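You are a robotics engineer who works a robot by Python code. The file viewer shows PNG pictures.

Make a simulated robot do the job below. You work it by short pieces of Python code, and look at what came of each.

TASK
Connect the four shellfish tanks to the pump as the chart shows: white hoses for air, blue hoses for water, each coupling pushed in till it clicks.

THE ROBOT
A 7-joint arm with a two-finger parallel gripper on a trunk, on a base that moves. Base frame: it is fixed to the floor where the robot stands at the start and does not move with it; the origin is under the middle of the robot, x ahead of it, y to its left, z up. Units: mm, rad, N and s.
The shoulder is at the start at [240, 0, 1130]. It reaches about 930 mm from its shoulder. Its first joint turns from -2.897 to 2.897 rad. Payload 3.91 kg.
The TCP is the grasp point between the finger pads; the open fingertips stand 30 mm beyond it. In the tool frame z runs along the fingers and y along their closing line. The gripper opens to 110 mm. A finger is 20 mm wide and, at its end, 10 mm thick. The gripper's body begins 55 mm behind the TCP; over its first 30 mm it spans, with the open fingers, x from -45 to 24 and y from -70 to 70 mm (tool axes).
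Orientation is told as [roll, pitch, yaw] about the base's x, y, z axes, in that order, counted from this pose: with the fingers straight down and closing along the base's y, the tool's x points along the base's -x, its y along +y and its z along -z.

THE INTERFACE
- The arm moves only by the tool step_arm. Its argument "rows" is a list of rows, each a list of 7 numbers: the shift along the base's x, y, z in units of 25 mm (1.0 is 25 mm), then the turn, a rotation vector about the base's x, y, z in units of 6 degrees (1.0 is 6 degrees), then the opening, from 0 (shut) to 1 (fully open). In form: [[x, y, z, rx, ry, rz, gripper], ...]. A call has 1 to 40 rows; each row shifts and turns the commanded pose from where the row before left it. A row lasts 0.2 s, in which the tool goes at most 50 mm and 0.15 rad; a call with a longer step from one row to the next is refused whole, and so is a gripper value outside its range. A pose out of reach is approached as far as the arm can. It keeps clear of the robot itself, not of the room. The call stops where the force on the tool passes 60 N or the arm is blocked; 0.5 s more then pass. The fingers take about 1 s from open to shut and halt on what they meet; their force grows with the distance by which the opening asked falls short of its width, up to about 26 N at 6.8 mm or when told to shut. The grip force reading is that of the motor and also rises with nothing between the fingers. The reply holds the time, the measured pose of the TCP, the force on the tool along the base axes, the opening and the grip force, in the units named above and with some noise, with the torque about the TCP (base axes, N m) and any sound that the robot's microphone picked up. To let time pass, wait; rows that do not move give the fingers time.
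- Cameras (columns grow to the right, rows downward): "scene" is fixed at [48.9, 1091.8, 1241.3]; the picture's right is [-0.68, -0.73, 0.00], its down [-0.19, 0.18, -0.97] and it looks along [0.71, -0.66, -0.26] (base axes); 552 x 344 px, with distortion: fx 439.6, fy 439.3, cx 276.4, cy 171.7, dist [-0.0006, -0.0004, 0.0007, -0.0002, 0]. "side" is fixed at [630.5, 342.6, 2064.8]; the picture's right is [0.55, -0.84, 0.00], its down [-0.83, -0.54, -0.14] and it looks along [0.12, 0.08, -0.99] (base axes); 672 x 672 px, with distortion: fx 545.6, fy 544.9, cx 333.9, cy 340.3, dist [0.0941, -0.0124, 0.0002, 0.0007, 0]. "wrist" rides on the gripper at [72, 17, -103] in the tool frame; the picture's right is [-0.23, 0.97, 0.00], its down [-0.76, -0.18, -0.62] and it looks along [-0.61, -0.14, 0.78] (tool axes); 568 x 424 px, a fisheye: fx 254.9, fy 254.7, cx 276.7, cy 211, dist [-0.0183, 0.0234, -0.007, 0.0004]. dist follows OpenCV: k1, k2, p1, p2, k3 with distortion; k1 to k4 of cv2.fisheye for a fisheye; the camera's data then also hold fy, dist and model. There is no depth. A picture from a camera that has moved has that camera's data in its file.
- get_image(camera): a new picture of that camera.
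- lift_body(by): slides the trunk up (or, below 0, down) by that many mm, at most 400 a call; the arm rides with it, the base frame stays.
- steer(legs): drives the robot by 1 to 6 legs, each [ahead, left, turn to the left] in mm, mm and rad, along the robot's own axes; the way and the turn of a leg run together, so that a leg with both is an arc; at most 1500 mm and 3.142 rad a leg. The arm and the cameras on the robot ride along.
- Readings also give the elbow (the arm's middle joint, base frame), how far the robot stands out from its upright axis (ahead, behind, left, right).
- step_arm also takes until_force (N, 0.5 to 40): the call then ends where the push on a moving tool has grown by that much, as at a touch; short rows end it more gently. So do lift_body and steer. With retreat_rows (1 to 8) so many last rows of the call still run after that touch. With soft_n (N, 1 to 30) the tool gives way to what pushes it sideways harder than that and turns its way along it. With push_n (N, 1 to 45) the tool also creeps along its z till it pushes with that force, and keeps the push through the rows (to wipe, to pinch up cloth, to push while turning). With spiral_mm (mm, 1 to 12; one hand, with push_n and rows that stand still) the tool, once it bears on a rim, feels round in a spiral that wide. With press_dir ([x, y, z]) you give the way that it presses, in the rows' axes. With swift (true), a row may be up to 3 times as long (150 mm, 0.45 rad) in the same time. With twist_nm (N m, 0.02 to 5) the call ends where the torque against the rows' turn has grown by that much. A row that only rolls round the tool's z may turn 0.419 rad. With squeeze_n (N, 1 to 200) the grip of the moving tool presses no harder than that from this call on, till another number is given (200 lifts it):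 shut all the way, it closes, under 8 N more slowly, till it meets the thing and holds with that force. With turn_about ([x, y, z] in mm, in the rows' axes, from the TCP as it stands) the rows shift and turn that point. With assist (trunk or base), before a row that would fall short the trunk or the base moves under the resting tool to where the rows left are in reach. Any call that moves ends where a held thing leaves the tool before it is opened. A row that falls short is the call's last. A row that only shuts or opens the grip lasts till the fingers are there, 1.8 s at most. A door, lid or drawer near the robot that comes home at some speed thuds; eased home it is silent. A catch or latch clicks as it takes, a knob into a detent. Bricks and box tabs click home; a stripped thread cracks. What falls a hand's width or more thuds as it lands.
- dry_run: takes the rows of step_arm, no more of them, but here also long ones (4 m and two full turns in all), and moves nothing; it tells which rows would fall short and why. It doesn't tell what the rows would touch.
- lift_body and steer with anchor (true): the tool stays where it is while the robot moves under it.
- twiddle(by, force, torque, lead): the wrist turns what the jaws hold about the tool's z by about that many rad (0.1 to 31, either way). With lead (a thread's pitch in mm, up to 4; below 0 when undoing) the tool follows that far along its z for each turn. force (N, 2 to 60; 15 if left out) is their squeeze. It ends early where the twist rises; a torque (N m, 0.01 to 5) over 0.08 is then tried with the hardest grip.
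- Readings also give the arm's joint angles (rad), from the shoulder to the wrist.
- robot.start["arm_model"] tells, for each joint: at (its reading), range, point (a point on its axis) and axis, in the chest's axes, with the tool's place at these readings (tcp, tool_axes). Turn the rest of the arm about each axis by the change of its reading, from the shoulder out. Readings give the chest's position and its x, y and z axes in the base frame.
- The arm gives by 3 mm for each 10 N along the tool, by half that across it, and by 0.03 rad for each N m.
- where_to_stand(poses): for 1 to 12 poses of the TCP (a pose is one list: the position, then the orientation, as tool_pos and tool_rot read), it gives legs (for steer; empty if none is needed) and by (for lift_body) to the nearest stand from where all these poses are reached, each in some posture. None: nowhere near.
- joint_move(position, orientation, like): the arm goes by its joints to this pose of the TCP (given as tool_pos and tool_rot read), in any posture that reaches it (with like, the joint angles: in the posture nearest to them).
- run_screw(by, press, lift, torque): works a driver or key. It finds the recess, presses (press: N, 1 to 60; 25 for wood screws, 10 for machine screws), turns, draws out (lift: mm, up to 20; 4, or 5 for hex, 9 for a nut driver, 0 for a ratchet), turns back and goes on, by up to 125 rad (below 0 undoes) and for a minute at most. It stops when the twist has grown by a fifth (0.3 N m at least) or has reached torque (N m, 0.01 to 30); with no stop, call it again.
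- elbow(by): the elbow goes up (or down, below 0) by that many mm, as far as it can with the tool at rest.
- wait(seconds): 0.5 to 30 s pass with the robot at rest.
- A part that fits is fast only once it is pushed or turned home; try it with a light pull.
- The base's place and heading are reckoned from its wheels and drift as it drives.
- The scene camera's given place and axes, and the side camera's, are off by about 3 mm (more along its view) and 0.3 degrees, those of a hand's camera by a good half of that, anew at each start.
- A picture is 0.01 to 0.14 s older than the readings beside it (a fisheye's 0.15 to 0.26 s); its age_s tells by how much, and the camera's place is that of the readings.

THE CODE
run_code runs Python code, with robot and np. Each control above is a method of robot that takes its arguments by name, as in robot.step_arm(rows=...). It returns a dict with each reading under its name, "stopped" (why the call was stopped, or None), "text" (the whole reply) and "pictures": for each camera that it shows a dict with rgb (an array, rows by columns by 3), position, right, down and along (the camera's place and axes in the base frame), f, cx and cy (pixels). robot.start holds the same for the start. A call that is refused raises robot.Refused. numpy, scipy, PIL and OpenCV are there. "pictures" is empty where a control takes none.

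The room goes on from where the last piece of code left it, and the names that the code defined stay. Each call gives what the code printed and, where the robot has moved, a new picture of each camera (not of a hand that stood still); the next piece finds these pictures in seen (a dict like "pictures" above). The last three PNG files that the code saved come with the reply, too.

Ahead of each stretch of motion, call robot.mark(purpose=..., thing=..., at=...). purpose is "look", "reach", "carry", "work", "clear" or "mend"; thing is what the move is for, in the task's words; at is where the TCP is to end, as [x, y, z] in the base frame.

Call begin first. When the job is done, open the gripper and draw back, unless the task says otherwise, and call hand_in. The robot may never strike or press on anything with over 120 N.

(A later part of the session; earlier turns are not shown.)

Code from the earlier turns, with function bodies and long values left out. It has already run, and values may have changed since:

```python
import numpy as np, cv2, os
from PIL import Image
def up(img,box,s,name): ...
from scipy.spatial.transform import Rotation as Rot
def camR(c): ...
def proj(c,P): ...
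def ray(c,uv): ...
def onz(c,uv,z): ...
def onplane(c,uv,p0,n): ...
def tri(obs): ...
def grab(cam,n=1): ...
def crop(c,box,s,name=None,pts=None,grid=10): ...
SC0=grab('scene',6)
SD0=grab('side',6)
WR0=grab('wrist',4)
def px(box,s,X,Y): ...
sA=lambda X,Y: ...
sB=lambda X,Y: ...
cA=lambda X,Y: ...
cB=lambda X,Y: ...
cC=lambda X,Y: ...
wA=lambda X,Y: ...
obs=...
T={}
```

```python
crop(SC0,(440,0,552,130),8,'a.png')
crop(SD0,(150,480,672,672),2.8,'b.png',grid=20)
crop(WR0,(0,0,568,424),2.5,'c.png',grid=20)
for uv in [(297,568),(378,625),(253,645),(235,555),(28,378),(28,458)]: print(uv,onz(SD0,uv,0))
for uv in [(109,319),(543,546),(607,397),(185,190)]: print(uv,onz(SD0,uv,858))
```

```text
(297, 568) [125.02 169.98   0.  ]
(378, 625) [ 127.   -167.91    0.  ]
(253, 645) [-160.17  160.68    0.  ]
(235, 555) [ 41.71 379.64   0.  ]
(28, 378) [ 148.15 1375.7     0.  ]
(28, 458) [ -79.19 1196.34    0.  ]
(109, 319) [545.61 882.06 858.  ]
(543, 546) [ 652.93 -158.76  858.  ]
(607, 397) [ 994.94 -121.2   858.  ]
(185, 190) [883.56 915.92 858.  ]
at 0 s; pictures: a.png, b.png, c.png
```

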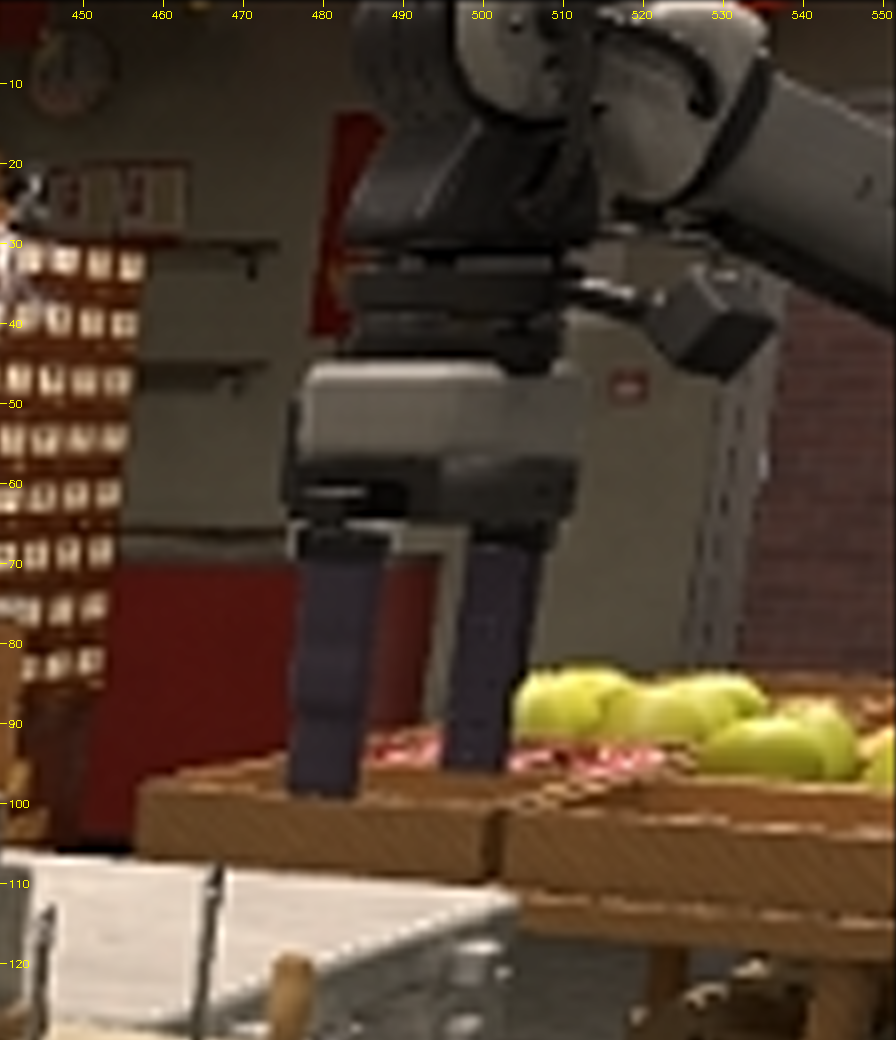

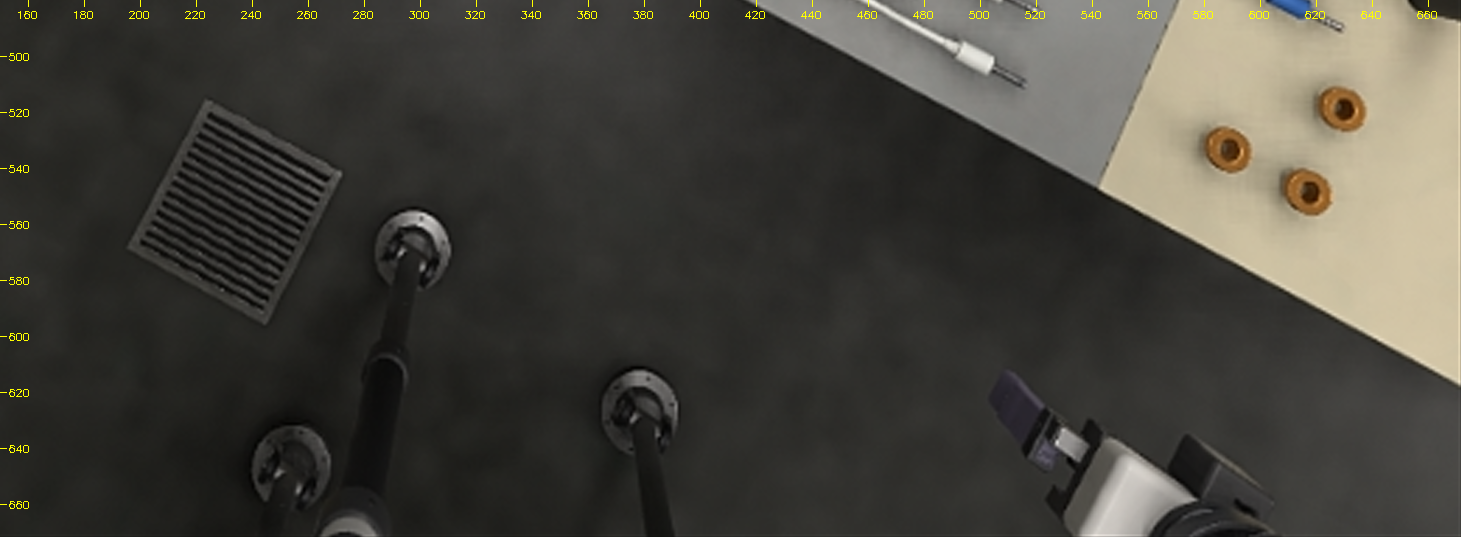

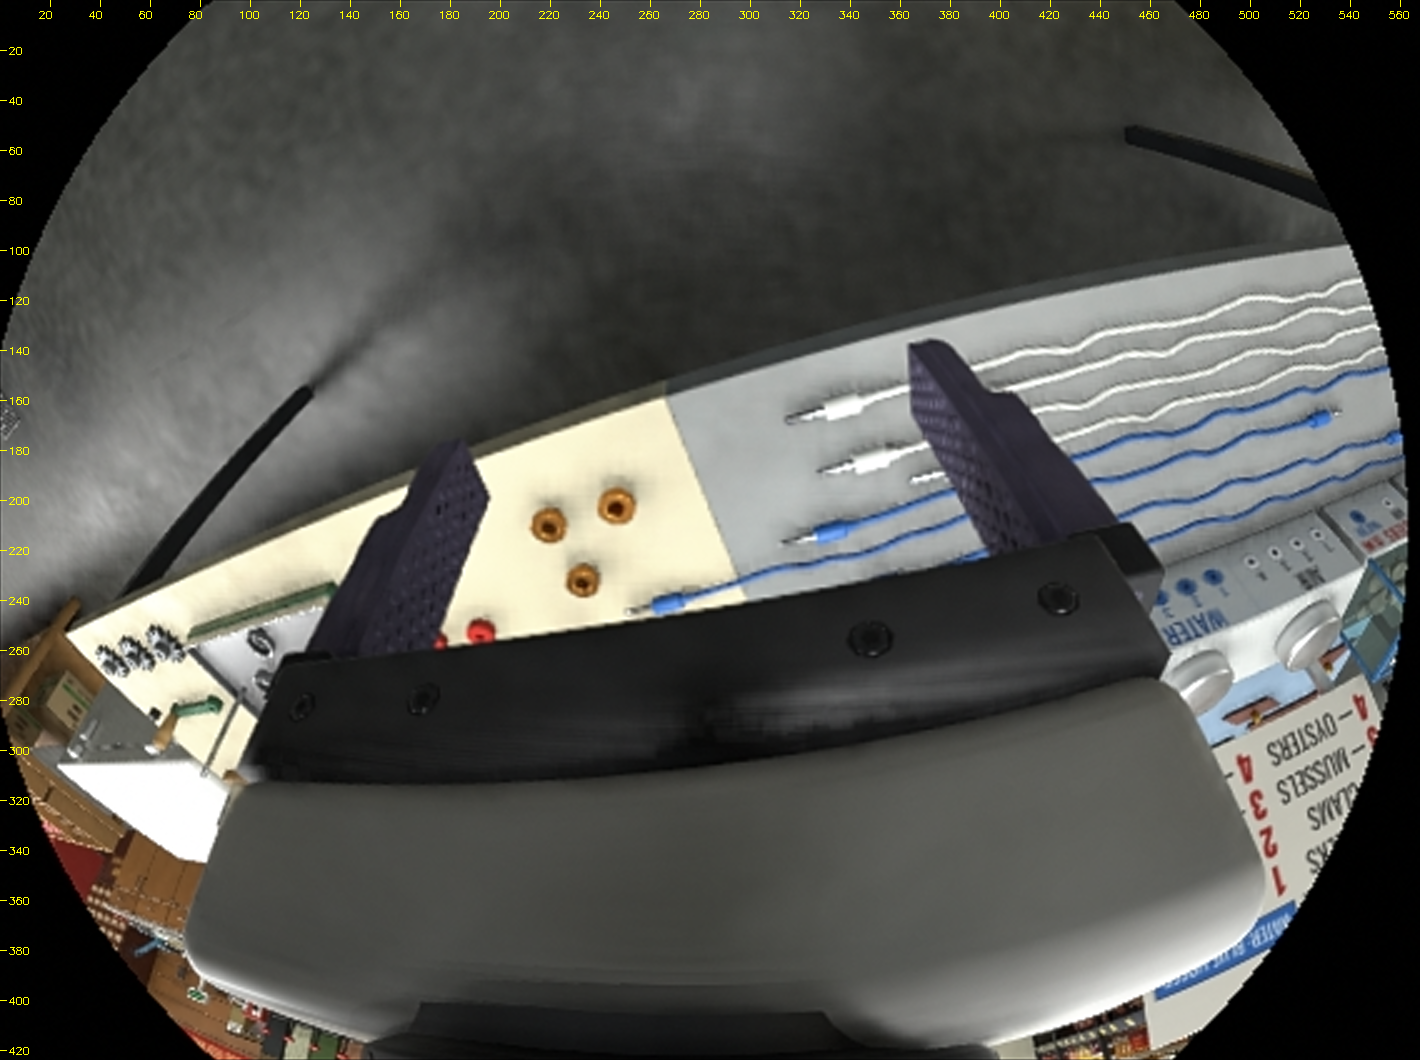

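```python
R0=np.diag([-1.,1,-1])
def toolR(rpy): return Rot.from_euler('xyz',rpy).as_matrix()@R0
def rpyOf(R): return Rot.from_matrix(R@R0.T).as_euler('xyz')
st=robot.start
Rt=toolR(st['tool_rot']);pt=np.array(st['tool_pos'])
def toTool(c,p,R):
    d=dict(c); d['position']=R.T@(c['position']-p)
    for k in ['right','down','along']: d[k]=R.T@c[k]
    return d
WT=toTool(WR0,pt,Rt); print({k:WT[k] for k in ['position','right','down','along']})
wC=lambda X,Y:px((0,0),2.5,X,Y)
for n,XY,yv in [('R tip near',(909,343),55),('R tip far',(911,403),55),('L tip near',(464,440),-55),('L tip far',(490,495),-55),('R base far',(988,555),55),('L base far',(428,650),-55)]:
    print(n,onplane(WT,wC(*XY),[0,yv,0],np.array([0,1.,0])))
for n,XY,xv in [('R tip outer',(945,342),10),('R step a',(985,392),10),('R step b',(1012,393),10),('R base outer',(1115,522),12),('L tip outer',(432,442),10),('L step',(378,518),10),('rail R',(1095,535),22),('rail L',(283,662),22),('rail R2',(1168,660),22),('rail L2',(245,770),22),('grey R',(1265,880),20),('grey L',(185,940),20),('carr',(1132,523),14)]:
    print(n,onplane(WT,wC(*XY),[xv,0,0],np.array([1.,0,0])))
# overlay on the scene
def box(x0,x1,y0,y1,z0,z1): return np.array([[x,y,z] for x in(x0,x1) for y in(y0,y1) for z in(z0,z1)],float)
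pts=np.vstack([box(-10,10,55,65,30,30),box(-10,10,-65,-55,30,30),box(-24,24,-65,65,-55,-115),[[72,17,-103]]])
crop(SC0,(440,0,552,130),8,'a.png',pts=proj(SC0,pts@Rt.T+pt))
crop(SD0,(490,590,630,672),9,'b.png',pts=proj(SD0,np.vstack([pts,box(-45,-45,-25,25,-65,-110)])@Rt.T+pt))
```

```text
{'position': array([  74.42,   17.33, -103.2 ]), 'right': array([-0.23,  0.97,  0.  ]), 'down': array([-0.76, -0.18, -0.62]), 'along': array([-0.61, -0.14,  0.78])}
R tip near [11.31 55.   33.54]
R tip far [-6.1  55.   35.28]
L tip near [ 13.31 -55.    27.08]
L tip far [ -3.79 -55.    26.82]
R base far [ -9.54  55.   -19.36]
L base far [ -3.47 -55.   -26.39]
R tip outer [10.   64.33 33.92]
R step a [10.   63.82  7.25]
R step b [10.   69.21  5.19]
R base outer [ 12.    67.59 -39.65]
L tip outer [ 10.   -70.68  38.29]
L step [ 10.   -73.66   5.26]
rail R [ 22.    55.63 -51.31]
rail L [ 22.   -61.11 -50.65]
rail R2 [ 22.    55.02 -71.45]
rail L2 [ 22.   -58.01 -71.04]
grey R [ 20.    55.48 -96.35]
grey L [ 20.   -60.   -96.75]
carr [ 14.    68.56 -42.65]
at 0 s; pictures: a.png, b.png
```

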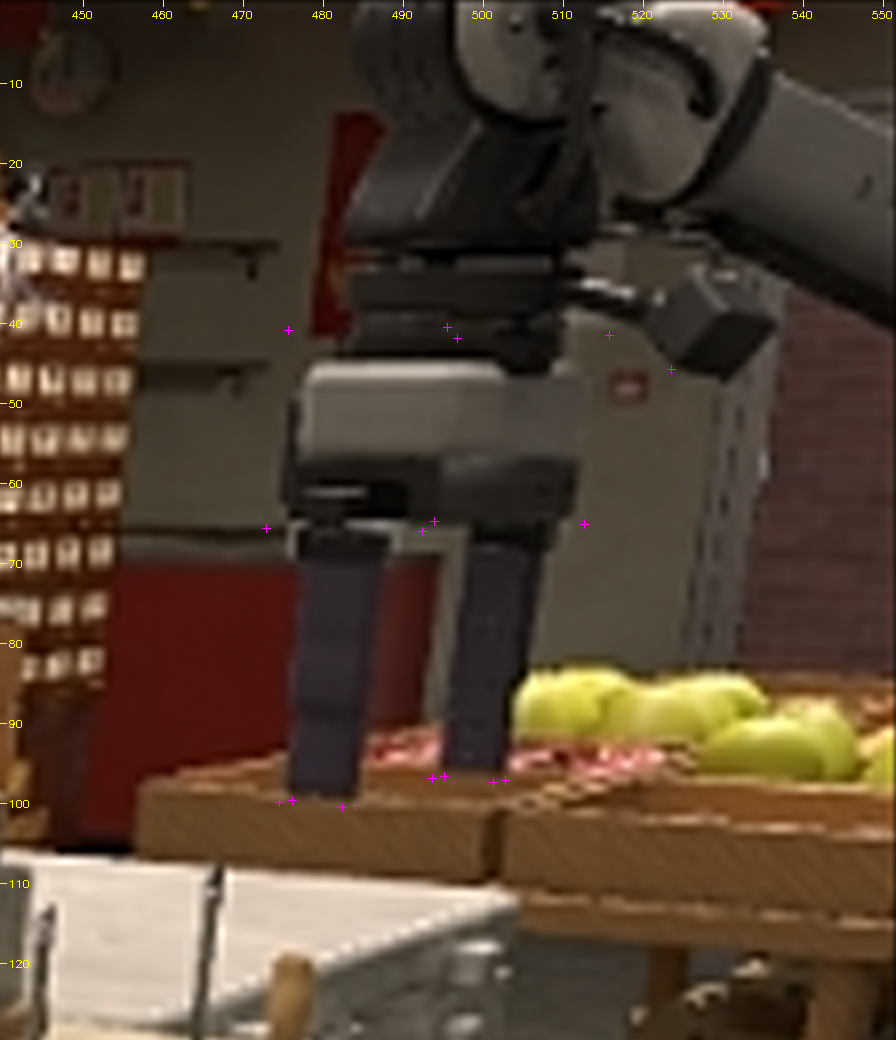

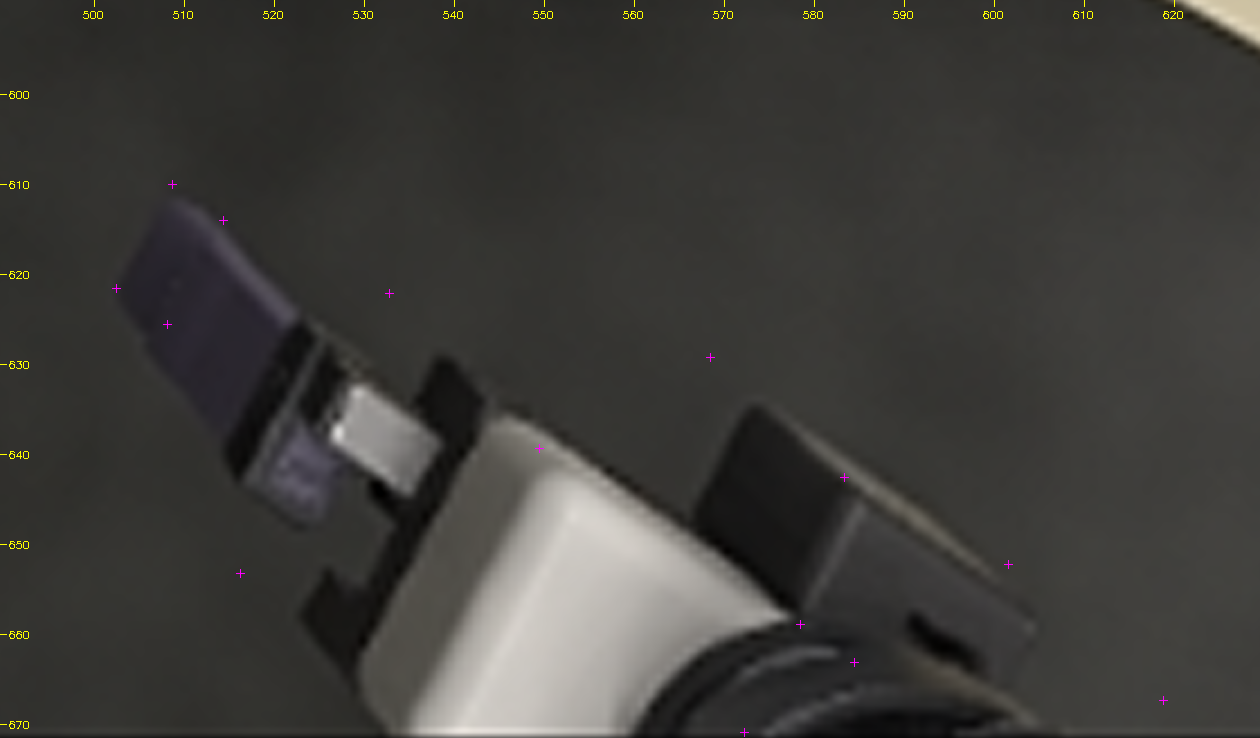

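```python
am=st['arm_model']
q_at=np.array(am['at']);RNG=np.array(am['range']);JP=np.array(am['point']);JA=np.array(am['axis']);JA/=np.linalg.norm(JA,axis=1)[:,None]
TCP0=np.array(am['tcp']);TA0=np.array(am['tool_axes']).T
def fk(q,full=False):
    R=np.eye(3);t=np.zeros(3);pts=[];axs=[]
    for i in range(7):
        pts.append(R@JP[i]+t);axs.append(R@JA[i])
        Ri=Rot.from_rotvec(JA[i]*(q[i]-q_at[i])).as_matrix()
        t=t+R@(JP[i]-Ri@JP[i]);R=R@Ri
    if full: return R@TCP0+t,R@TA0,np.array(pts),np.array(axs)
    return R@TCP0+t,R@TA0
p,R,pts,axs=fk(np.zeros(7),True);print(p,R,pts,axs,sep='\n')
# table frame
socks=np.array([T[k] for k in ['clA','clW','oyA','oyW','P4','whA','whW','muA','muW']])
a=np.polyfit(socks[:,1],socks[:,0],1);TH=np.arctan(-a[0]);print('table yaw',TH)
U=np.array([np.cos(TH),np.sin(TH),0]);V=np.array([-np.sin(TH),np.cos(TH),0]);Z=np.array([0,0,1.])
TF=np.array([U,V,Z])
for k in T: print(k,TF@T[k])
rs=[robot.get_image(camera='wrist') for i in range(3)]
print(rs[0].keys())
for r in rs: print(r['pictures']['wrist']['position'],r['pictures']['wrist']['along'])
```

```text
[  99.92   -0.03 -925.1 ]
[[-1. -0. -0.]
 [-0.  1. -0.]
 [ 0. -0. -1.]]
[[ 100.      0.    100.  ]
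 [ 100.      0.      0.  ]
 [ 100.03    0.03 -108.05]
 [ 135.24    0.01 -360.04]
 [  99.94    0.01 -475.3 ]
 [  99.93   -0.   -720.1 ]
 [  99.93   -0.   -790.1 ]]
[[ 0.  0. -1.]
 [ 0. -1.  0.]
 [ 0. -0. -1.]
 [ 0. -1. -0.]
 [-0. -0. -1.]
 [ 0. -1.  0.]
 [-0. -0. -1.]]
table yaw 0.1005963934159501
B1L [930.06 688.31 866.43]
B2L [886.32 615.1  866.  ]
B3L [818.23 423.72 865.77]
B4L [778.85 577.89 865.67]
W1L [754.22 692.03 866.94]
W2L [723.37 622.31 866.29]
W3L [693.82 706.14 867.13]
W4L [667.87 609.87 866.12]
B1R [912.   -22.85 865.57]
B2R [860.83 -97.29 864.82]
B3R [ 817.57 -292.39  860.78]
B4R [ 783.67 -136.8   861.43]
W1R [753.48 -21.5  866.33]
W2R [722.69 -92.55 864.45]
W3R [693.84  -7.32 866.11]
W4R [ 670.98 -105.57  863.88]
W3Ltip [694.3  748.67 865.99]
W1Ltip [754.01 734.8  866.29]
clA [963.75 764.18 898.1 ]
clW [963.55 694.29 897.56]
oyA [964.39 600.16 897.17]
oyW [963.54 530.42 897.44]
A1 [965.32 445.83 891.01]
A2 [965.04 406.59 890.91]
P4 [963.85 154.5  897.15]
whA [963.9   71.83 896.55]
whW [963.67   1.74 897.16]
muA [963.73 -92.78 897.26]
muW [ 963.88 -162.63  897.34]
oy_br [966.19 492.82 860.95]
oy_tr [ 967.16  492.31 1047.37]
pump_tl [965.82 472.97 965.  ]
wh_bl [968.41 105.95 858.69]
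wh_tl [ 966.76  108.26 1048.26]
mu_tr [ 969.53 -201.82 1046.  ]
bush [ 917.07 -171.13  875.3 ]
dict_keys(['stopped', 'text', 'taken', 'pictures'])
[ 450.2  -96.3 1259.3] [ 0.61 -0.14 -0.78]
[ 450.2  -96.3 1259.3] [ 0.61 -0.14 -0.78]
[ 450.2  -96.3 1259.3] [ 0.61 -0.14 -0.78]
at 0 s; pictures: none, as the robot has not moved
```

```python
def W(u,v,z): return u*U+v*V+z*Z
TILT=np.radians(35)
def gR(yaw,tilt=TILT,roll=0):  # yaw = heading of the pin in base frame
    return Rot.from_euler('z',yaw).as_matrix()@Rot.from_euler('x',roll).as_matrix()@Rot.from_euler('y',-tilt).as_matrix()@R0
def ik(p,R,q0,it=60):
    q=np.array(q0,float)
    for i in range(it):
        pp,RR,pts,axs=fk(q,True)
        e=np.r_[(p-pp)/300,Rot.from_matrix(R@RR.T).as_rotvec()]
        if np.linalg.norm(e)<1e-5: return q
        J=np.vstack([np.cross(axs,pp-pts).T/300,axs.T])
        dq=J.T@np.linalg.solve(J@J.T+1e-4*np.eye(6),e)
        q+=dq*min(1,0.5/np.abs(dq).max())
    return None
def wrap(a): return (a+np.pi)%(2*np.pi)-np.pi
SH=np.array([100.,0,0]);L1=np.hypot(35.3,360.04);L2=np.hypot(35.3,360.06)
def aik(p,R,sw,flip):
    # analytic, chest frame. sw: 0 = elbow up, + = elbow to the right
    w=p-205*R[:,2];d=w-SH;D=np.linalg.norm(d)
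    if D>L1+L2-6: return None
    n=d/D;upv=Z-n*n[2];upv/=np.linalg.norm(upv);rt=np.cross(n,upv)
    e=upv*np.cos(sw)+rt*np.sin(sw)
    h=np.sqrt(L1**2-D*D/4);E=SH+d/2+h*e
    half=np.arctan2(h,D/2);off=np.arctan2(35.3,360.05)
    q4=2*half+2*off*(1)
    # upper arm frame: at zero, link dir -z, elbow offset +x, bend axis -y
    best=None
    for q4 in (2*half+2*off,2*half-2*off):
        qq=np.array([0,0,0,q4,0,0,0.]);_,_,pts,_=fk(qq,True)
        if abs(np.linalg.norm(pts[5]-SH)-D)<1.5: best=(q4,pts)
    if best is None: return None
    q4,pts=best
    def fr(a,b):
        a=a/np.linalg.norm(a);c=np.cross(a,b);c/=np.linalg.norm(c);return np.array([a,c,np.cross(a,c)]).T
    R3=fr(d,E-SH)@fr(pts[5]-SH,pts[3]-SH).T
    a1,a2,a3=Rot.from_matrix(R3).as_euler('ZYZ')
    c=[np.array([-a1,-a2,-a3]),np.array([wrap(-a1+np.pi),a2,wrap(-a3+np.pi)])]
    c=[x for x in c if x[1]>=0][0]
    R4=R3@Rot.from_rotvec([0,-q4,0]).as_matrix()
    b1,b2,b3=Rot.from_matrix(R4.T@R@R0.T).as_euler('ZYZ')
    wq=np.array([-b1,-b2,-b3]) if flip else np.array([wrap(-b1+np.pi),b2,wrap(-b3+np.pi)])
    return np.r_[c,q4,wq],E
p,R=fk(q_at)
for sw in (1.1,1.2,1.3): print(aik(p,R,sw,False))
def poses():
    out={}
    for k in T:
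        if len(k)==3 and k[0] in 'BW' and k[2] in 'LR':
            R=gR(TH+(np.pi/2 if k[2]=='L' else -np.pi/2)); out[k]=(T[k]-22*R[:,2],R)
    for n,v in [('clA',764),('oyA',600),('A1',446),('P1',270),('P4',154),('whW',2),('muW',-163)]:
        R=gR(TH);out[n]=(W(950,v,897)-22*R[:,2],R)
    return out
PS=poses()
def margin(q): return np.min(np.minimum(q-RNG[:,0],RNG[:,1]-q))
def scan(shu,shv,shz,head,flip,sws,verbose=False):
    Rb=Rot.from_euler('z',head).as_matrix();ch=W(shu,shv,shz)-Rb@SH
    worst=9
    for k,(p,R) in PS.items():
        best=(-9,None,None)
        for sw in sws:
            r=aik(Rb.T@(p-ch),Rb.T@R,sw,flip)
            if r is None: continue
            m=margin(r[0])
            if m>best[0]: best=(m,sw,r[0])
        if verbose: print(k,round(best[0],2),best[1] and round(best[1],2),best[2])
        worst=min(worst,best[0])
    return worst
sws=np.arange(0.5,1.9,0.1)
for flip in (False,True):
    print('flip',flip);scan(400,270,1165,TH,flip,sws,True)
```

```text
(array([ 1.82,  2.2 , -1.08,  2.22, -0.79,  1.51, -2.6 ]), array([  61.6 , -279.67,  226.24]))
(array([ 1.77,  2.12, -1.07,  2.22, -0.84,  1.58, -2.54]), array([  72.52, -297.6 ,  203.85]))
(array([ 1.72,  2.05, -1.05,  2.22, -0.88,  1.65, -2.48]), array([  85.13, -313.13,  180.56]))
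flip False
B1L 0.52 1.2 [ 0.11  1.64 -1.98  1.31 -1.    0.67  2.49]
B2L 0.41 1.1 [ 0.31  1.75 -2.05  1.64 -1.03  0.53  2.54]
B3L 0.51 1.3 [ 0.92  1.66 -1.94  2.05 -1.27  0.68  2.46]
B4L 0.14 0.8 [ 0.31  2.03 -2.26  2.05 -1.15  0.18  2.84]
W1L 0.11 0.9 [ 0.07  1.94 -2.19  1.91 -1.55  0.28 -2.89]
W2L 0.27 1.0 [ 0.29  1.9  -2.12  2.14 -1.86  0.35 -2.71]
W3L 0.4 1.2 [ 0.13  1.74 -1.99  2.03 -1.94  0.56 -2.6 ]
W4L 0.27 1.1 [ 0.34  1.84 -2.07  2.3  -2.15  0.48 -2.44]
B1R 0.48 1.2 [ 1.05  1.68 -1.98  1.61 -1.99  1.5  -0.93]
B2R 0.5 1.3 [ 1.28  1.62 -1.91  1.69 -2.12  1.5  -1.05]
B3R 0.64 1.4 [ 1.45  1.52 -1.82  1.32 -2.19  1.29 -1.52]
B4R 0.53 1.3 [ 1.51  1.63 -1.93  1.86 -2.19  1.46 -1.09]
W1R 0.42 1.2 [ 1.41  1.75 -2.    2.15 -2.1   1.55 -0.74]
W2R 0.45 1.3 [ 1.63  1.66 -1.95  2.12 -2.22  1.53 -0.96]
W3R 0.23 1.0 [ 1.43  1.92 -2.13  2.34 -2.09  1.42 -0.57]
W4R 0.35 1.2 [ 1.75  1.75 -2.01  2.22 -2.24  1.44 -0.94]
clA 0.64 1.5 [-0.32  1.5  -1.7   1.08 -2.19  1.36 -1.62]
oyA 0.6 1.5 [ 0.16  1.52 -1.73  1.65 -2.25  1.4  -1.54]
A1 0.56 1.5 [ 0.58  1.53 -1.76  1.95 -2.3   1.34 -1.63]
P1 0.49 1.4 [ 1.01  1.62 -1.82  2.07 -2.26  1.08 -1.86]
P4 0.55 1.4 [ 1.26  1.61 -1.82  2.02 -2.16  0.93 -2.15]
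whW 0.41 1.2 [ 1.4   1.75 -1.93  1.79 -1.8   0.62 -2.59]
muW 0.27 0.9 [ 1.33  1.85 -2.2   1.34 -0.83  0.48  2.73]
flip True
B1L 0.88 1.8 [ 0.17  1.29 -1.5   1.31  1.57 -1.02 -0.52]
B2L 0.9 1.8 [ 0.43  1.26 -1.57  1.64  1.5  -1.02 -0.43]
B3L 0.51 1.4 [ 0.95  1.58 -1.88  2.05  1.79 -0.76 -0.64]
B4L 0.51 1.4 [ 0.56  1.58 -1.88  2.05  1.48 -0.68 -0.1 ]
W1L 0.65 1.5 [ 0.27  1.49 -1.81  1.91  1.33 -0.77  0.14]
W2L 0.43 1.3 [ 0.41  1.66 -1.95  2.14  1.28 -0.61  0.27]
W3L 0.53 1.4 [ 0.19  1.58 -1.88  2.03  1.18 -0.72  0.44]
W4L 0.27 1.1 [ 0.34  1.84 -2.07  2.3   0.99 -0.48  0.7 ]
B1R 0.48 1.2 [ 1.05  1.68 -1.98  1.61  1.15 -1.5   2.22]
B2R 0.5 1.3 [ 1.28  1.62 -1.91  1.69  1.03 -1.5   2.09]
B3R 0.67 1.5 [ 1.46  1.46 -1.75  1.32  0.88 -1.34  1.58]
B4R 0.53 1.3 [ 1.51  1.63 -1.93  1.86  0.96 -1.46  2.05]
W1R 0.42 1.2 [ 1.41  1.75 -2.    2.15  1.04 -1.55  2.4 ]
W2R 0.45 1.3 [ 1.63  1.66 -1.95  2.12  0.92 -1.53  2.18]
W3R 0.23 1.0 [ 1.43  1.92 -2.13  2.34  1.05 -1.42  2.57]
W4R 0.35 1.2 [ 1.75  1.75 -2.01  2.22  0.9  -1.44  2.2 ]
clA 0.64 1.5 [-0.32  1.5  -1.7   1.08  0.95 -1.36  1.52]
oyA 0.6 1.5 [ 0.16  1.52 -1.73  1.65  0.89 -1.4   1.6 ]
A1 0.62 1.5 [ 0.58  1.53 -1.76  1.95  0.84 -1.34  1.51]
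P1 0.49 1.4 [ 1.01  1.62 -1.82  2.07  0.89 -1.08  1.29]
P4 0.55 1.4 [ 1.26  1.61 -1.82  2.02  0.98 -0.93  0.99]
whW 0.77 1.7 [ 1.48  1.37 -1.62  1.79  1.15 -0.99  0.38]
muW 0.84 1.8 [ 1.47  1.32 -1.47  1.34  1.41 -1.   -0.18]
at 0 s; pictures: none, as the robot has not moved
```

```python
for shu in (320,350,380,410):
    print(shu,[round(scan(shu,shv,1131,0,True,np.arange(1.2,1.75,0.1)),2) for shv in (220,260,300,340)])
scan(360,290,1131,0,True,[1.45],True)
for n,o in {'post1':[(SD0,(622,459.5)),(SC0,cB(1225,335))],'post1top':[(SD0,(653,465)),(SC0,cB(1238,146))],'post2':[(SD0,(660,479)),(SC0,cB(1290,311))]}.items():
    p,e=tri(o);print(n,TF@p,e)
for uv in [(629,518),(588,533),(617,548)]: print(TF@onz(SD0,uv,875))
print('chart',TF@tri([(SD0,(335,166)),(SC0,(140,143))])[0],TF@tri([(SD0,(525,257)),(SC0,(258,126))])[0],TF@tri([(SD0,(620,149)),(SC0,(240,30))])[0])
```

```text
320 [-9, np.float64(0.37), np.float64(0.38), np.float64(0.34)]
350 [-9, np.float64(0.33), np.float64(0.31), np.float64(0.26)]
380 [np.float64(0.2), np.float64(0.24), np.float64(0.23), np.float64(0.17)]
410 [np.float64(0.11), np.float64(0.16), np.float64(0.16), np.float64(0.09)]
B1L 0.63 1.45 [ 0.05  1.54 -1.74  1.2   1.98 -0.89 -0.69]
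B2L 0.61 1.45 [ 0.31  1.55 -1.75  1.54  1.89 -0.85 -0.59]
B3L 0.59 1.45 [ 0.85  1.57 -1.78  1.94  1.91 -0.89 -0.76]
B4L 0.59 1.45 [ 0.52  1.57 -1.78  1.98  1.65 -0.78 -0.28]
W1L 0.59 1.45 [ 0.22  1.57 -1.77  1.87  1.53 -0.77 -0.03]
W2L 0.48 1.45 [ 0.42  1.58 -1.79  2.09  1.47 -0.76  0.  ]
W3L 0.56 1.45 [ 0.18  1.58 -1.78  2.01  1.35 -0.78  0.23]
W4L 0.3 1.45 [ 0.46  1.59 -1.82  2.26  1.31 -0.77  0.2 ]
B1R 0.36 1.45 [ 0.94  1.55 -1.75  1.45  1.02 -1.65  2.01]
B2R 0.42 1.45 [ 1.13  1.55 -1.76  1.53  0.98 -1.59  1.92]
B3R 0.64 1.45 [ 1.23  1.52 -1.74  1.11  0.98 -1.3   1.49]
B4R 0.45 1.45 [ 1.36  1.56 -1.77  1.72  0.94 -1.56  1.9 ]
W1R 0.28 1.45 [ 1.33  1.58 -1.79  2.03  0.98 -1.73  2.18]
W2R 0.37 1.45 [ 1.49  1.57 -1.79  2.    0.93 -1.63  2.02]
W3R 0.25 1.45 [ 1.46  1.59 -1.81  2.23  0.96 -1.76  2.25]
W4R 0.4 1.45 [ 1.65  1.58 -1.8   2.11  0.89 -1.61  1.99]
clA 0.6 1.45 [-0.39  1.57 -1.71  1.03  1.03 -1.32  1.43]
oyA 0.57 1.45 [ 0.09  1.6  -1.72  1.58  0.98 -1.35  1.51]
A1 0.56 1.45 [ 0.49  1.61 -1.72  1.86  0.95 -1.27  1.41]
P1 0.55 1.45 [ 0.91  1.61 -1.72  1.95  1.   -1.09  1.12]
P4 0.56 1.45 [ 1.12  1.61 -1.72  1.88  1.12 -0.96  0.83]
whW 0.57 1.45 [ 1.27  1.6  -1.72  1.63  1.39 -0.84  0.35]
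muW 0.59 1.45 [ 1.23  1.57 -1.71  1.12  1.8  -0.85 -0.29]
post1 [ 869.82 -298.3   857.78] [array([0.06, 0.41]), array([-0.25,  0.  ])]
post1top [ 868.16 -297.38  970.91] [array([0.01, 0.09]), array([-0.05,  0.  ])]
post2 [ 869.26 -379.85  857.45] [array([0.05, 0.31]), array([-0.17,  0.01])]
[ 765.95 -344.98  875.  ]
[ 700.1  -285.23  875.  ]
[ 700.75 -345.68  875.  ]
chart [1109.87  507.05 1027.84] [1112.37   90.07 1019.79] [1186.19   90.83 1311.47]
at 0 s; pictures: none, as the robot has not moved
```

```python
def show(r,keys=('stopped','t','tool_pos','tool_rot','ft_force','wrist_torque','gripper_width','grasp_force','joint angles')):
    print(r['text'])
robot.mark(purpose='reach',thing='blue hose for the clams tank',at=[590,198,1156])
r=robot.steer(legs=[[65,312,0]]);show(r);last=r
```

```text
t: 3.0
tool_pos: [587.4, 191.8, 1154.2]
tool_rot: [0.0, 0.0, -0.001]
ft_force: [0.5, -0.4, 0.1]
wrist_torque: [0.01, 0.0, -0.02]
gripper_width: 110.1
grasp_force: 0.1
joint angles: [1.491, 1.719, -0.923, 2.224, -1.025, 1.965, -2.246]
elbow: [361.9, -42.8, 1201.7]
trunk travel left (down, up): [-645.0, 37.0]
robot x, y, heading: [65.6, 313.4, -0.005]
stands out: [574.0, 340.0, 340.0, 419.0]
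chest position: [204.4, 307.5, 1130.5]
chest axes: [[1.0, -0.0003, 0.0004], [0.0003, 1.0, 0.0004], [-0.0004, -0.0004, 1.0]]
at 3 s; pictures: scene, wrist, side
```

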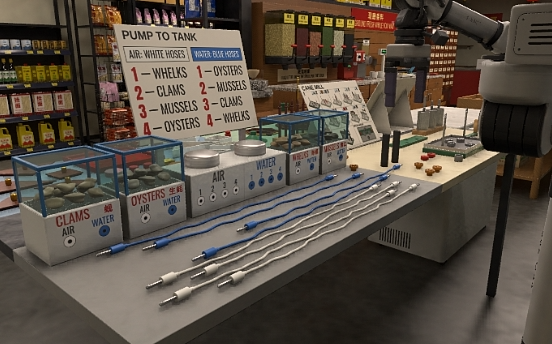

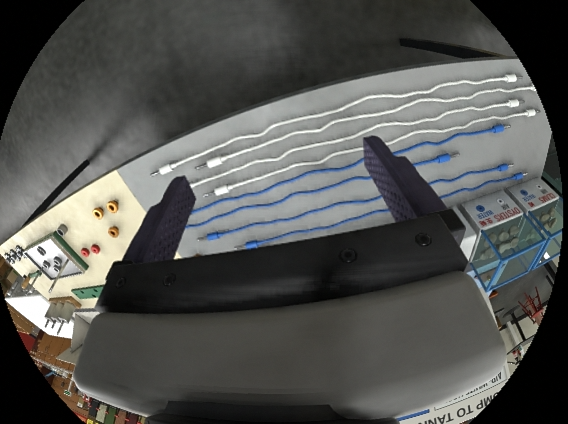

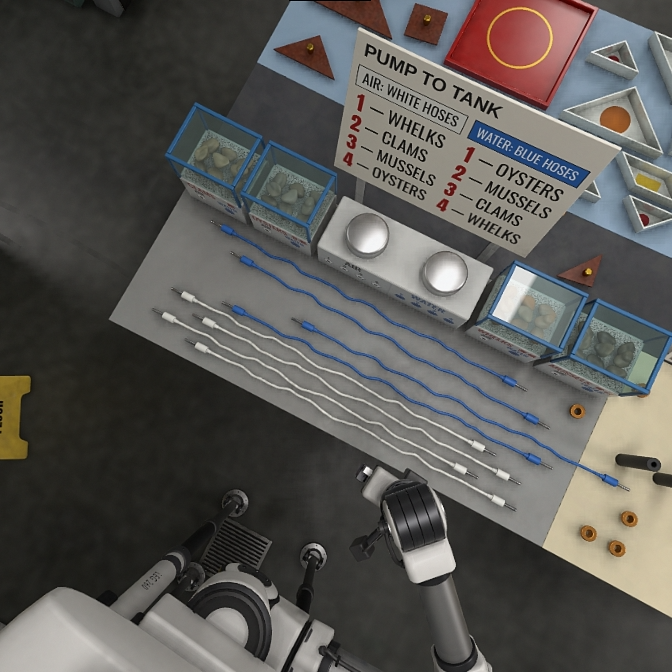

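```python
WR1=grab('wrist',4)
print({k:WR1[k] for k in ['position','right','down','along']})
print(seen['wrist']['position'])
keys=[k for k in T if k[0] in 'BW' and len(k)==3]+['clA','clW','oyA','oyW']
uv=proj(WR1,[T[k] for k in keys])
crop(WR1,(400,50,568,240),7,'a.png',pts=uv)
crop(WR1,(140,130,310,270),7,'b.png',pts=uv)
def fkbase(r):
    A=np.array(r['chest axes']).T;p,R=fk(np.array(r['joint angles']));return A@p+np.array(r['chest position']),A@R
p,R=fkbase(last);print(p,rpyOf(R)*1000)
print({k:v for k,v in toTool(WR1,p,R).items() if k in ['position','right','down','along']})
p,R=fkbase(st);print({k:v for k,v in toTool(WR0,p,R).items() if k in ['position','right','down','along']})
```

```text
{'position': array([ 514.5,  212.2, 1259.7]), 'right': array([ 0.23,  0.97, -0.  ]), 'down': array([ 0.76, -0.18,  0.62]), 'along': array([ 0.61, -0.14, -0.78])}
[ 514.5  212.2 1259.7]
[ 587.76  192.64 1155.13] [ 0.12 -1.1  -1.45]
{'position': array([  73.17,   19.47, -104.65]), 'right': array([-0.23,  0.97,  0.  ]), 'down': array([-0.76, -0.18, -0.62]), 'along': array([-0.61, -0.14,  0.78])}
{'position': array([  72.85,   18.53, -103.24]), 'right': array([-0.23,  0.97,  0.  ]), 'down': array([-0.76, -0.18, -0.62]), 'along': array([-0.61, -0.14,  0.78])}
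at 3 s; pictures: a.png, b.png
```

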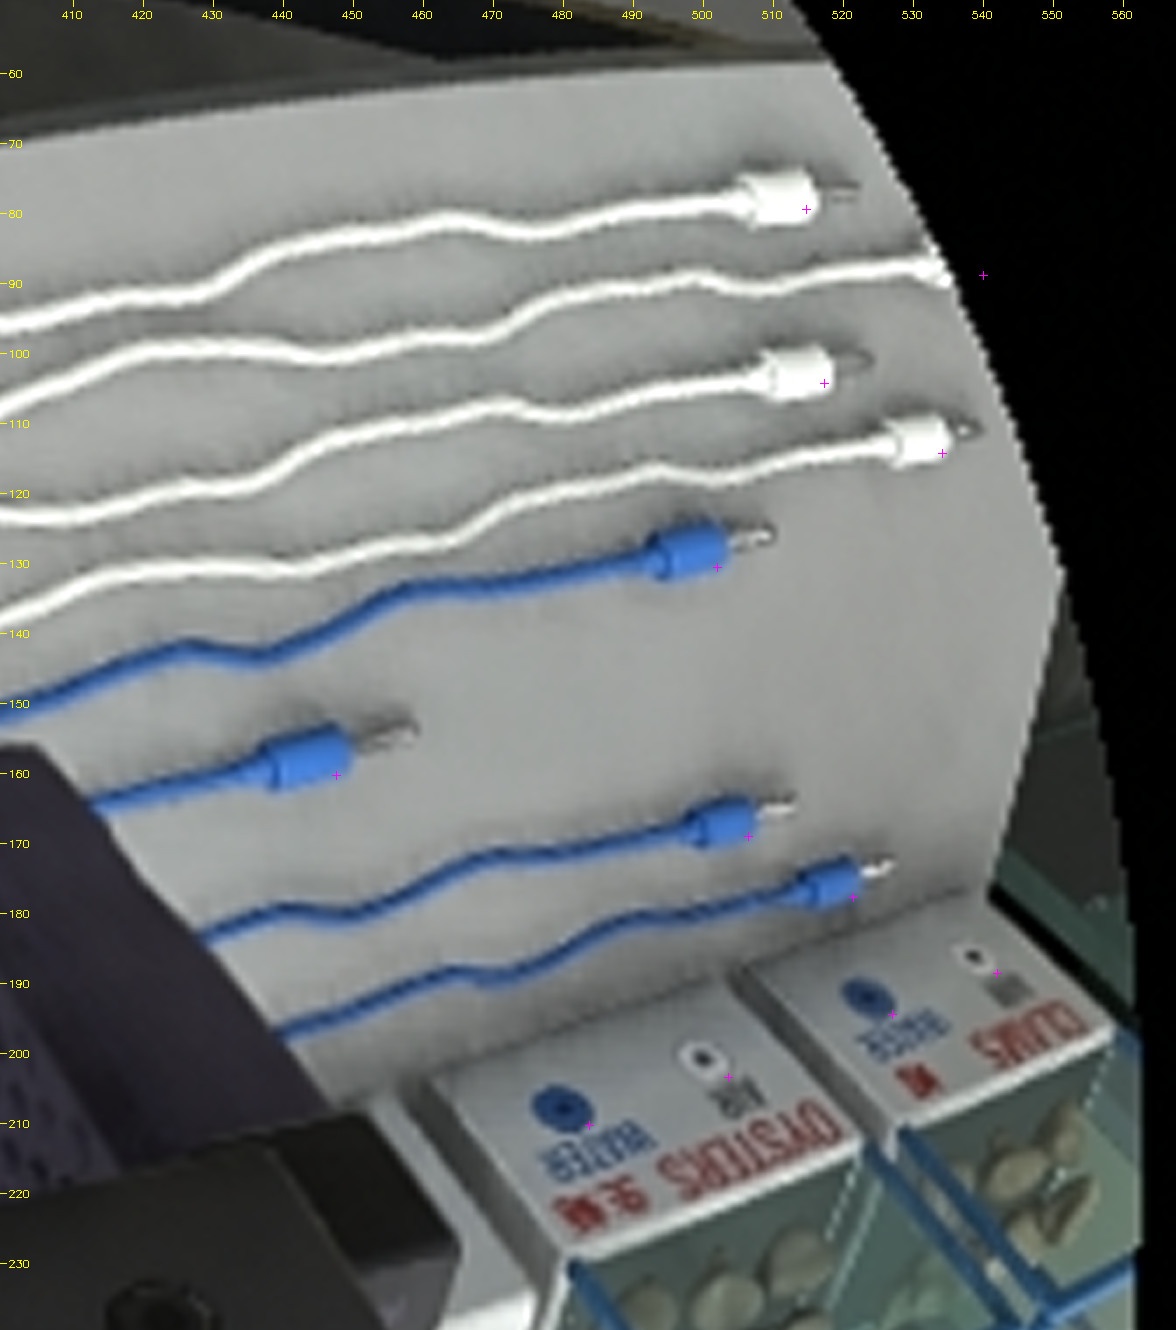

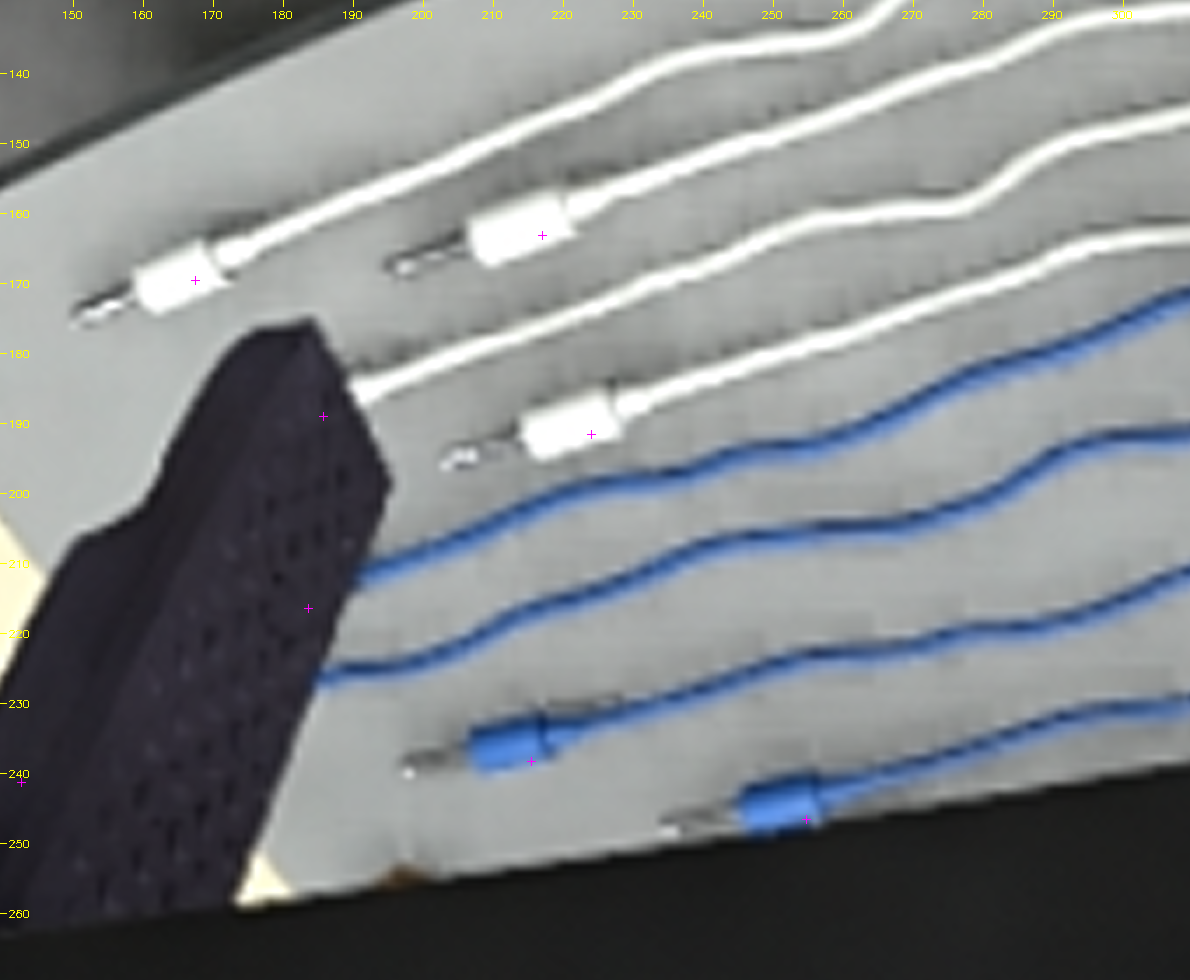

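```python
CH=np.array(last['chest position']);CA=np.array(last['chest axes']).T
def hull(w=110):
    h=w/2
    return np.vstack([box(-10,10,-h-10,h+10,30,30),box(-12,12,-h-15,h+15,-55,5),box(-24,24,-59,59,-55,-105),box(-46,-24,-20,20,-58,-108),box(62,105,-5,40,-95,-140),box(-42,42,-42,42,-110,-240)])
GO=22.0
def solve(p,R,sw=1.45): return aik(CA.T@(p-CH),CA.T@R,sw,True)
Rg=gR(TH+np.radians(80))
g=W(850,665,985)
ptcp=g-GO*Rg[:,2]
q1,E=solve(ptcp,Rg,1.45);print(q1,TF@(CA@E+CH))
q0=np.array(last['joint angles'])
for s in np.linspace(0,1,11):
    p,R,pts,_=fk(q0+(q1-q0)*s,True);p=CA@p+CH;R=CA@R;H=(hull()@R.T+p)@TF.T
    low=H[H[:,2]<1070]
    print(round(s,1),TF@p,'minz',H[:,2].min().round(),'maxu',H[:,0].max().round(),'maxu low',low[:,0].max().round() if len(low) else None,'elbow',TF@(CA@pts[3]+CH))
print(ptcp,rpyOf(Rg))
```

```text
[ 0.2   1.71 -1.61  1.57  1.8  -0.93 -0.17] [ 685.22  204.2  1178.25]
0.0 [ 604.13  132.64 1155.13] minz 1125.0 maxu 652.0 maxu low None elbow [ 354.35  -78.15 1204.65]
0.1 [ 627.39  234.44 1165.14] minz 1111.0 maxu 698.0 maxu low None elbow [ 401.2   -72.76 1202.3 ]
0.2 [ 642.92  324.6  1207.79] minz 1144.0 maxu 749.0 maxu low None elbow [ 446.84  -61.22 1199.86]
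0.3 [ 670.35  392.7  1267.38] minz 1216.0 maxu 790.0 maxu low None elbow [ 490.49  -43.78 1197.35]
0.4 [ 721.19  440.74 1320.13] minz 1255.0 maxu 810.0 maxu low None elbow [ 531.38  -20.78 1194.76]
0.5 [ 792.41  478.37 1343.23] minz 1224.0 maxu 864.0 maxu low None elbow [ 568.81    7.35 1192.11]
0.6 [ 867.39  515.39 1323.4 ] minz 1199.0 maxu 942.0 maxu low None elbow [ 602.17   40.07 1189.41]
0.7 [ 923.36  556.   1261.58] minz 1187.0 maxu 970.0 maxu low None elbow [ 630.89   76.8  1186.68]
0.8 [ 941.31  597.18 1172.37] minz 1105.0 maxu 997.0 maxu low None elbow [ 654.53  116.87 1183.91]
0.9 [ 913.87  631.63 1078.52] minz 1024.0 maxu 985.0 maxu low 910.0 elbow [ 672.72  159.57 1181.13]
1.0 [ 847.83  652.54 1003.12] minz 973.0 maxu 919.0 maxu low 919.0 elbow [ 685.2   204.16 1178.33]
[ 777.99  734.42 1003.02] [-0.   -0.61  1.5 ]
at 3 s; pictures: none, as the robot has not moved
```

```python
def evalj(g,Rg,sw):
    ptcp=g-GO*Rg[:,2];r=solve(ptcp,Rg,sw)
    if r is None: return None
    q1,E=r;p0=CA@fk(q0)[0]+CH;d=(ptcp-p0)/np.linalg.norm(ptcp-p0);dev=0;mu=0;mz=1e9
    for s in np.linspace(0,1,21):
        p,R=fk(q0+(q1-q0)*s);p=CA@p+CH;R=CA@R;H=(hull()@R.T+p)@TF.T
        x=p-p0;dev=max(dev,np.linalg.norm(x-d*np.clip(x@d,0,np.linalg.norm(ptcp-p0))));mu=max(mu,H[:,0].max());mz=min(mz,H[:,2].min())
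    return round(dev),round(mu),round(mz),q1
for gg in [(800,620,1070),(820,640,1040),(780,600,1100)]:
  for yw in (80,60):
    for sw in (1.45,1.7):
        print(gg,yw,sw,evalj(W(*gg),gR(TH+np.radians(yw)),sw))
```

```text
(800, 620, 1070) 80 1.45 (269, 946, 1058, array([ 0.36,  1.82, -1.45,  1.78,  1.88, -1.03, -0.07]))
(800, 620, 1070) 80 1.7 (292, 956, 1058, array([ 0.32,  1.63, -1.3 ,  1.78,  1.7 , -1.22, -0.02]))
(800, 620, 1070) 60 1.45 (254, 925, 1058, array([ 0.35,  1.82, -1.42,  1.89,  1.59, -1.07,  0.47]))
(800, 620, 1070) 60 1.7 (279, 937, 1058, array([ 0.31,  1.62, -1.28,  1.89,  1.45, -1.28,  0.46]))
(820, 640, 1040) 80 1.45 (277, 967, 1028, array([ 0.29,  1.78, -1.51,  1.7 ,  1.84, -0.99, -0.1 ]))
(820, 640, 1040) 80 1.7 (301, 978, 1028, array([ 0.27,  1.59, -1.35,  1.7 ,  1.66, -1.18, -0.06]))
(820, 640, 1040) 60 1.45 (260, 945, 1028, array([ 0.29,  1.78, -1.49,  1.81,  1.54, -1.04,  0.46]))
(820, 640, 1040) 60 1.7 (286, 959, 1028, array([ 0.26,  1.59, -1.34,  1.81,  1.4 , -1.23,  0.43]))
(780, 600, 1100) 80 1.45 (260, 926, 1088, array([ 0.43,  1.86, -1.38,  1.84,  1.93, -1.06, -0.05]))
(780, 600, 1100) 80 1.7 (284, 935, 1088, array([ 0.38,  1.66, -1.24,  1.84,  1.75, -1.25,  0.01]))
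(780, 600, 1100) 60 1.45 (247, 906, 1088, array([ 0.42,  1.86, -1.35,  1.95,  1.65, -1.11,  0.48]))
(780, 600, 1100) 60 1.7 (272, 916, 1088, array([ 0.36,  1.66, -1.22,  1.95,  1.51, -1.32,  0.48]))
at 3 s; pictures: none, as the robot has not moved
```

```python
Rg=gR(TH+np.radians(70));g=W(800,625,1070);ptcp=g-GO*Rg[:,2]
q1,E=solve(ptcp,Rg,1.4);print(q1)
robot.mark(purpose='reach',thing='blue hose coupling for the clams tank',at=list(map(float,ptcp)))
try:
    r=robot.joint_move(position=list(map(float,ptcp)),orientation=list(map(float,rpyOf(Rg))),like=list(map(float,q1)));show(r);last=r
except robot.Refused as e: print('refused',e)
```

```text
[ 0.36  1.86 -1.47  1.83  1.76 -0.99  0.2 ]
t: 7.7
tool_pos: [729.6, 690.3, 1087.1]
tool_rot: [0.003, -0.61, 1.32]
ft_force: [-0.3, -0.1, -0.9]
wrist_torque: [-0.02, 0.02, -0.01]
gripper_width: 110.1
grasp_force: 0.2
joint angles: [0.349, 1.799, -1.421, 1.827, 1.712, -1.054, 0.211]
elbow: [645.5, 222.2, 1216.4]
trunk travel left (down, up): [-645.0, 37.0]
robot x, y, heading: [65.7, 313.7, -0.005]
stands out: [736.0, 340.0, 422.0, 340.0]
chest position: [204.1, 307.7, 1130.7]
chest axes: [[1.0, -0.0002, 0.0], [0.0002, 1.0, 0.0], [0.0, 0.0, 1.0]]
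at 8 s; pictures: scene, wrist, side
```

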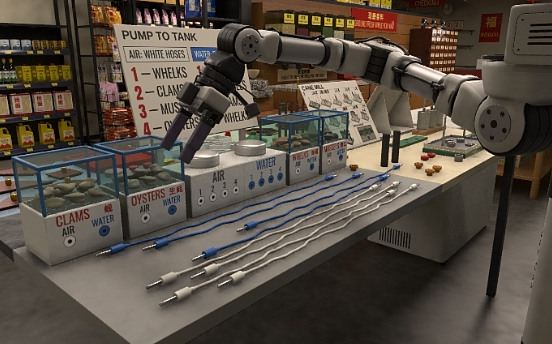

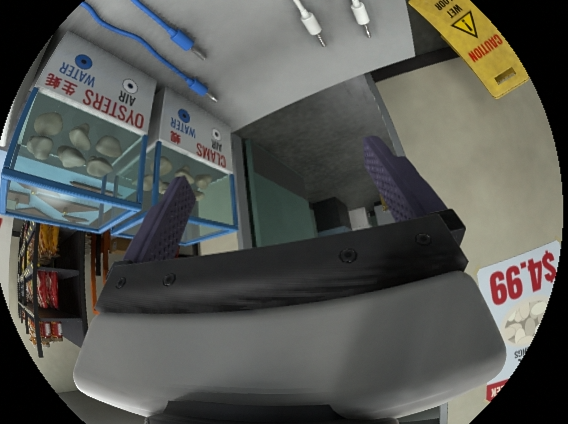

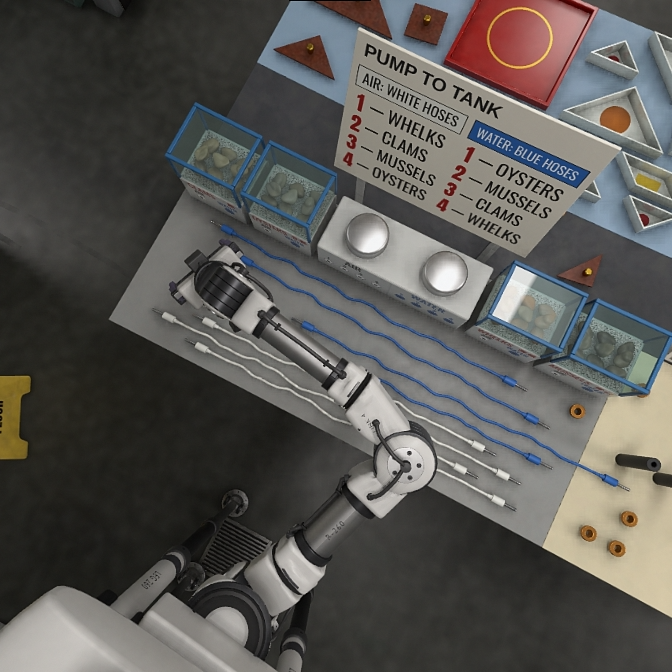

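```python
WR2=grab('wrist',4);SC2=grab('scene',4);SD2=grab('side',4);r2=last
print(fkbase(last)[0],rpyOf(fkbase(last)[1]).round(4).tolist(),ptcp)
print({k:v for k,v in toTool(WR2,*fkbase(last)).items() if k in ['position','right','down','along']})
uv=proj(WR2,[T[k] for k in keys])
crop(WR2,(60,0,240,160),7,'a.png',pts=uv)
crop(WR2,(280,0,420,90),8,'b.png',pts=uv)
p,R=fkbase(last)
tips=np.vstack([box(-10,10,55,65,30,30),box(-10,10,-65,-55,30,30)])
crop(SC2,(150,60,250,175),10,'c.png',pts=proj(SC2,tips@R.T+p))
```

```text
[ 730.24  689.98 1088.42] [0.0031, -0.6108, 1.3205] [ 730.09  689.95 1088.02]
{'position': array([  71.04,   18.86, -102.51]), 'right': array([-0.23,  0.97, -0.  ]), 'down': array([-0.76, -0.18, -0.62]), 'along': array([-0.61, -0.14,  0.78])}
at 8 s; pictures: a.png, b.png, c.png
```

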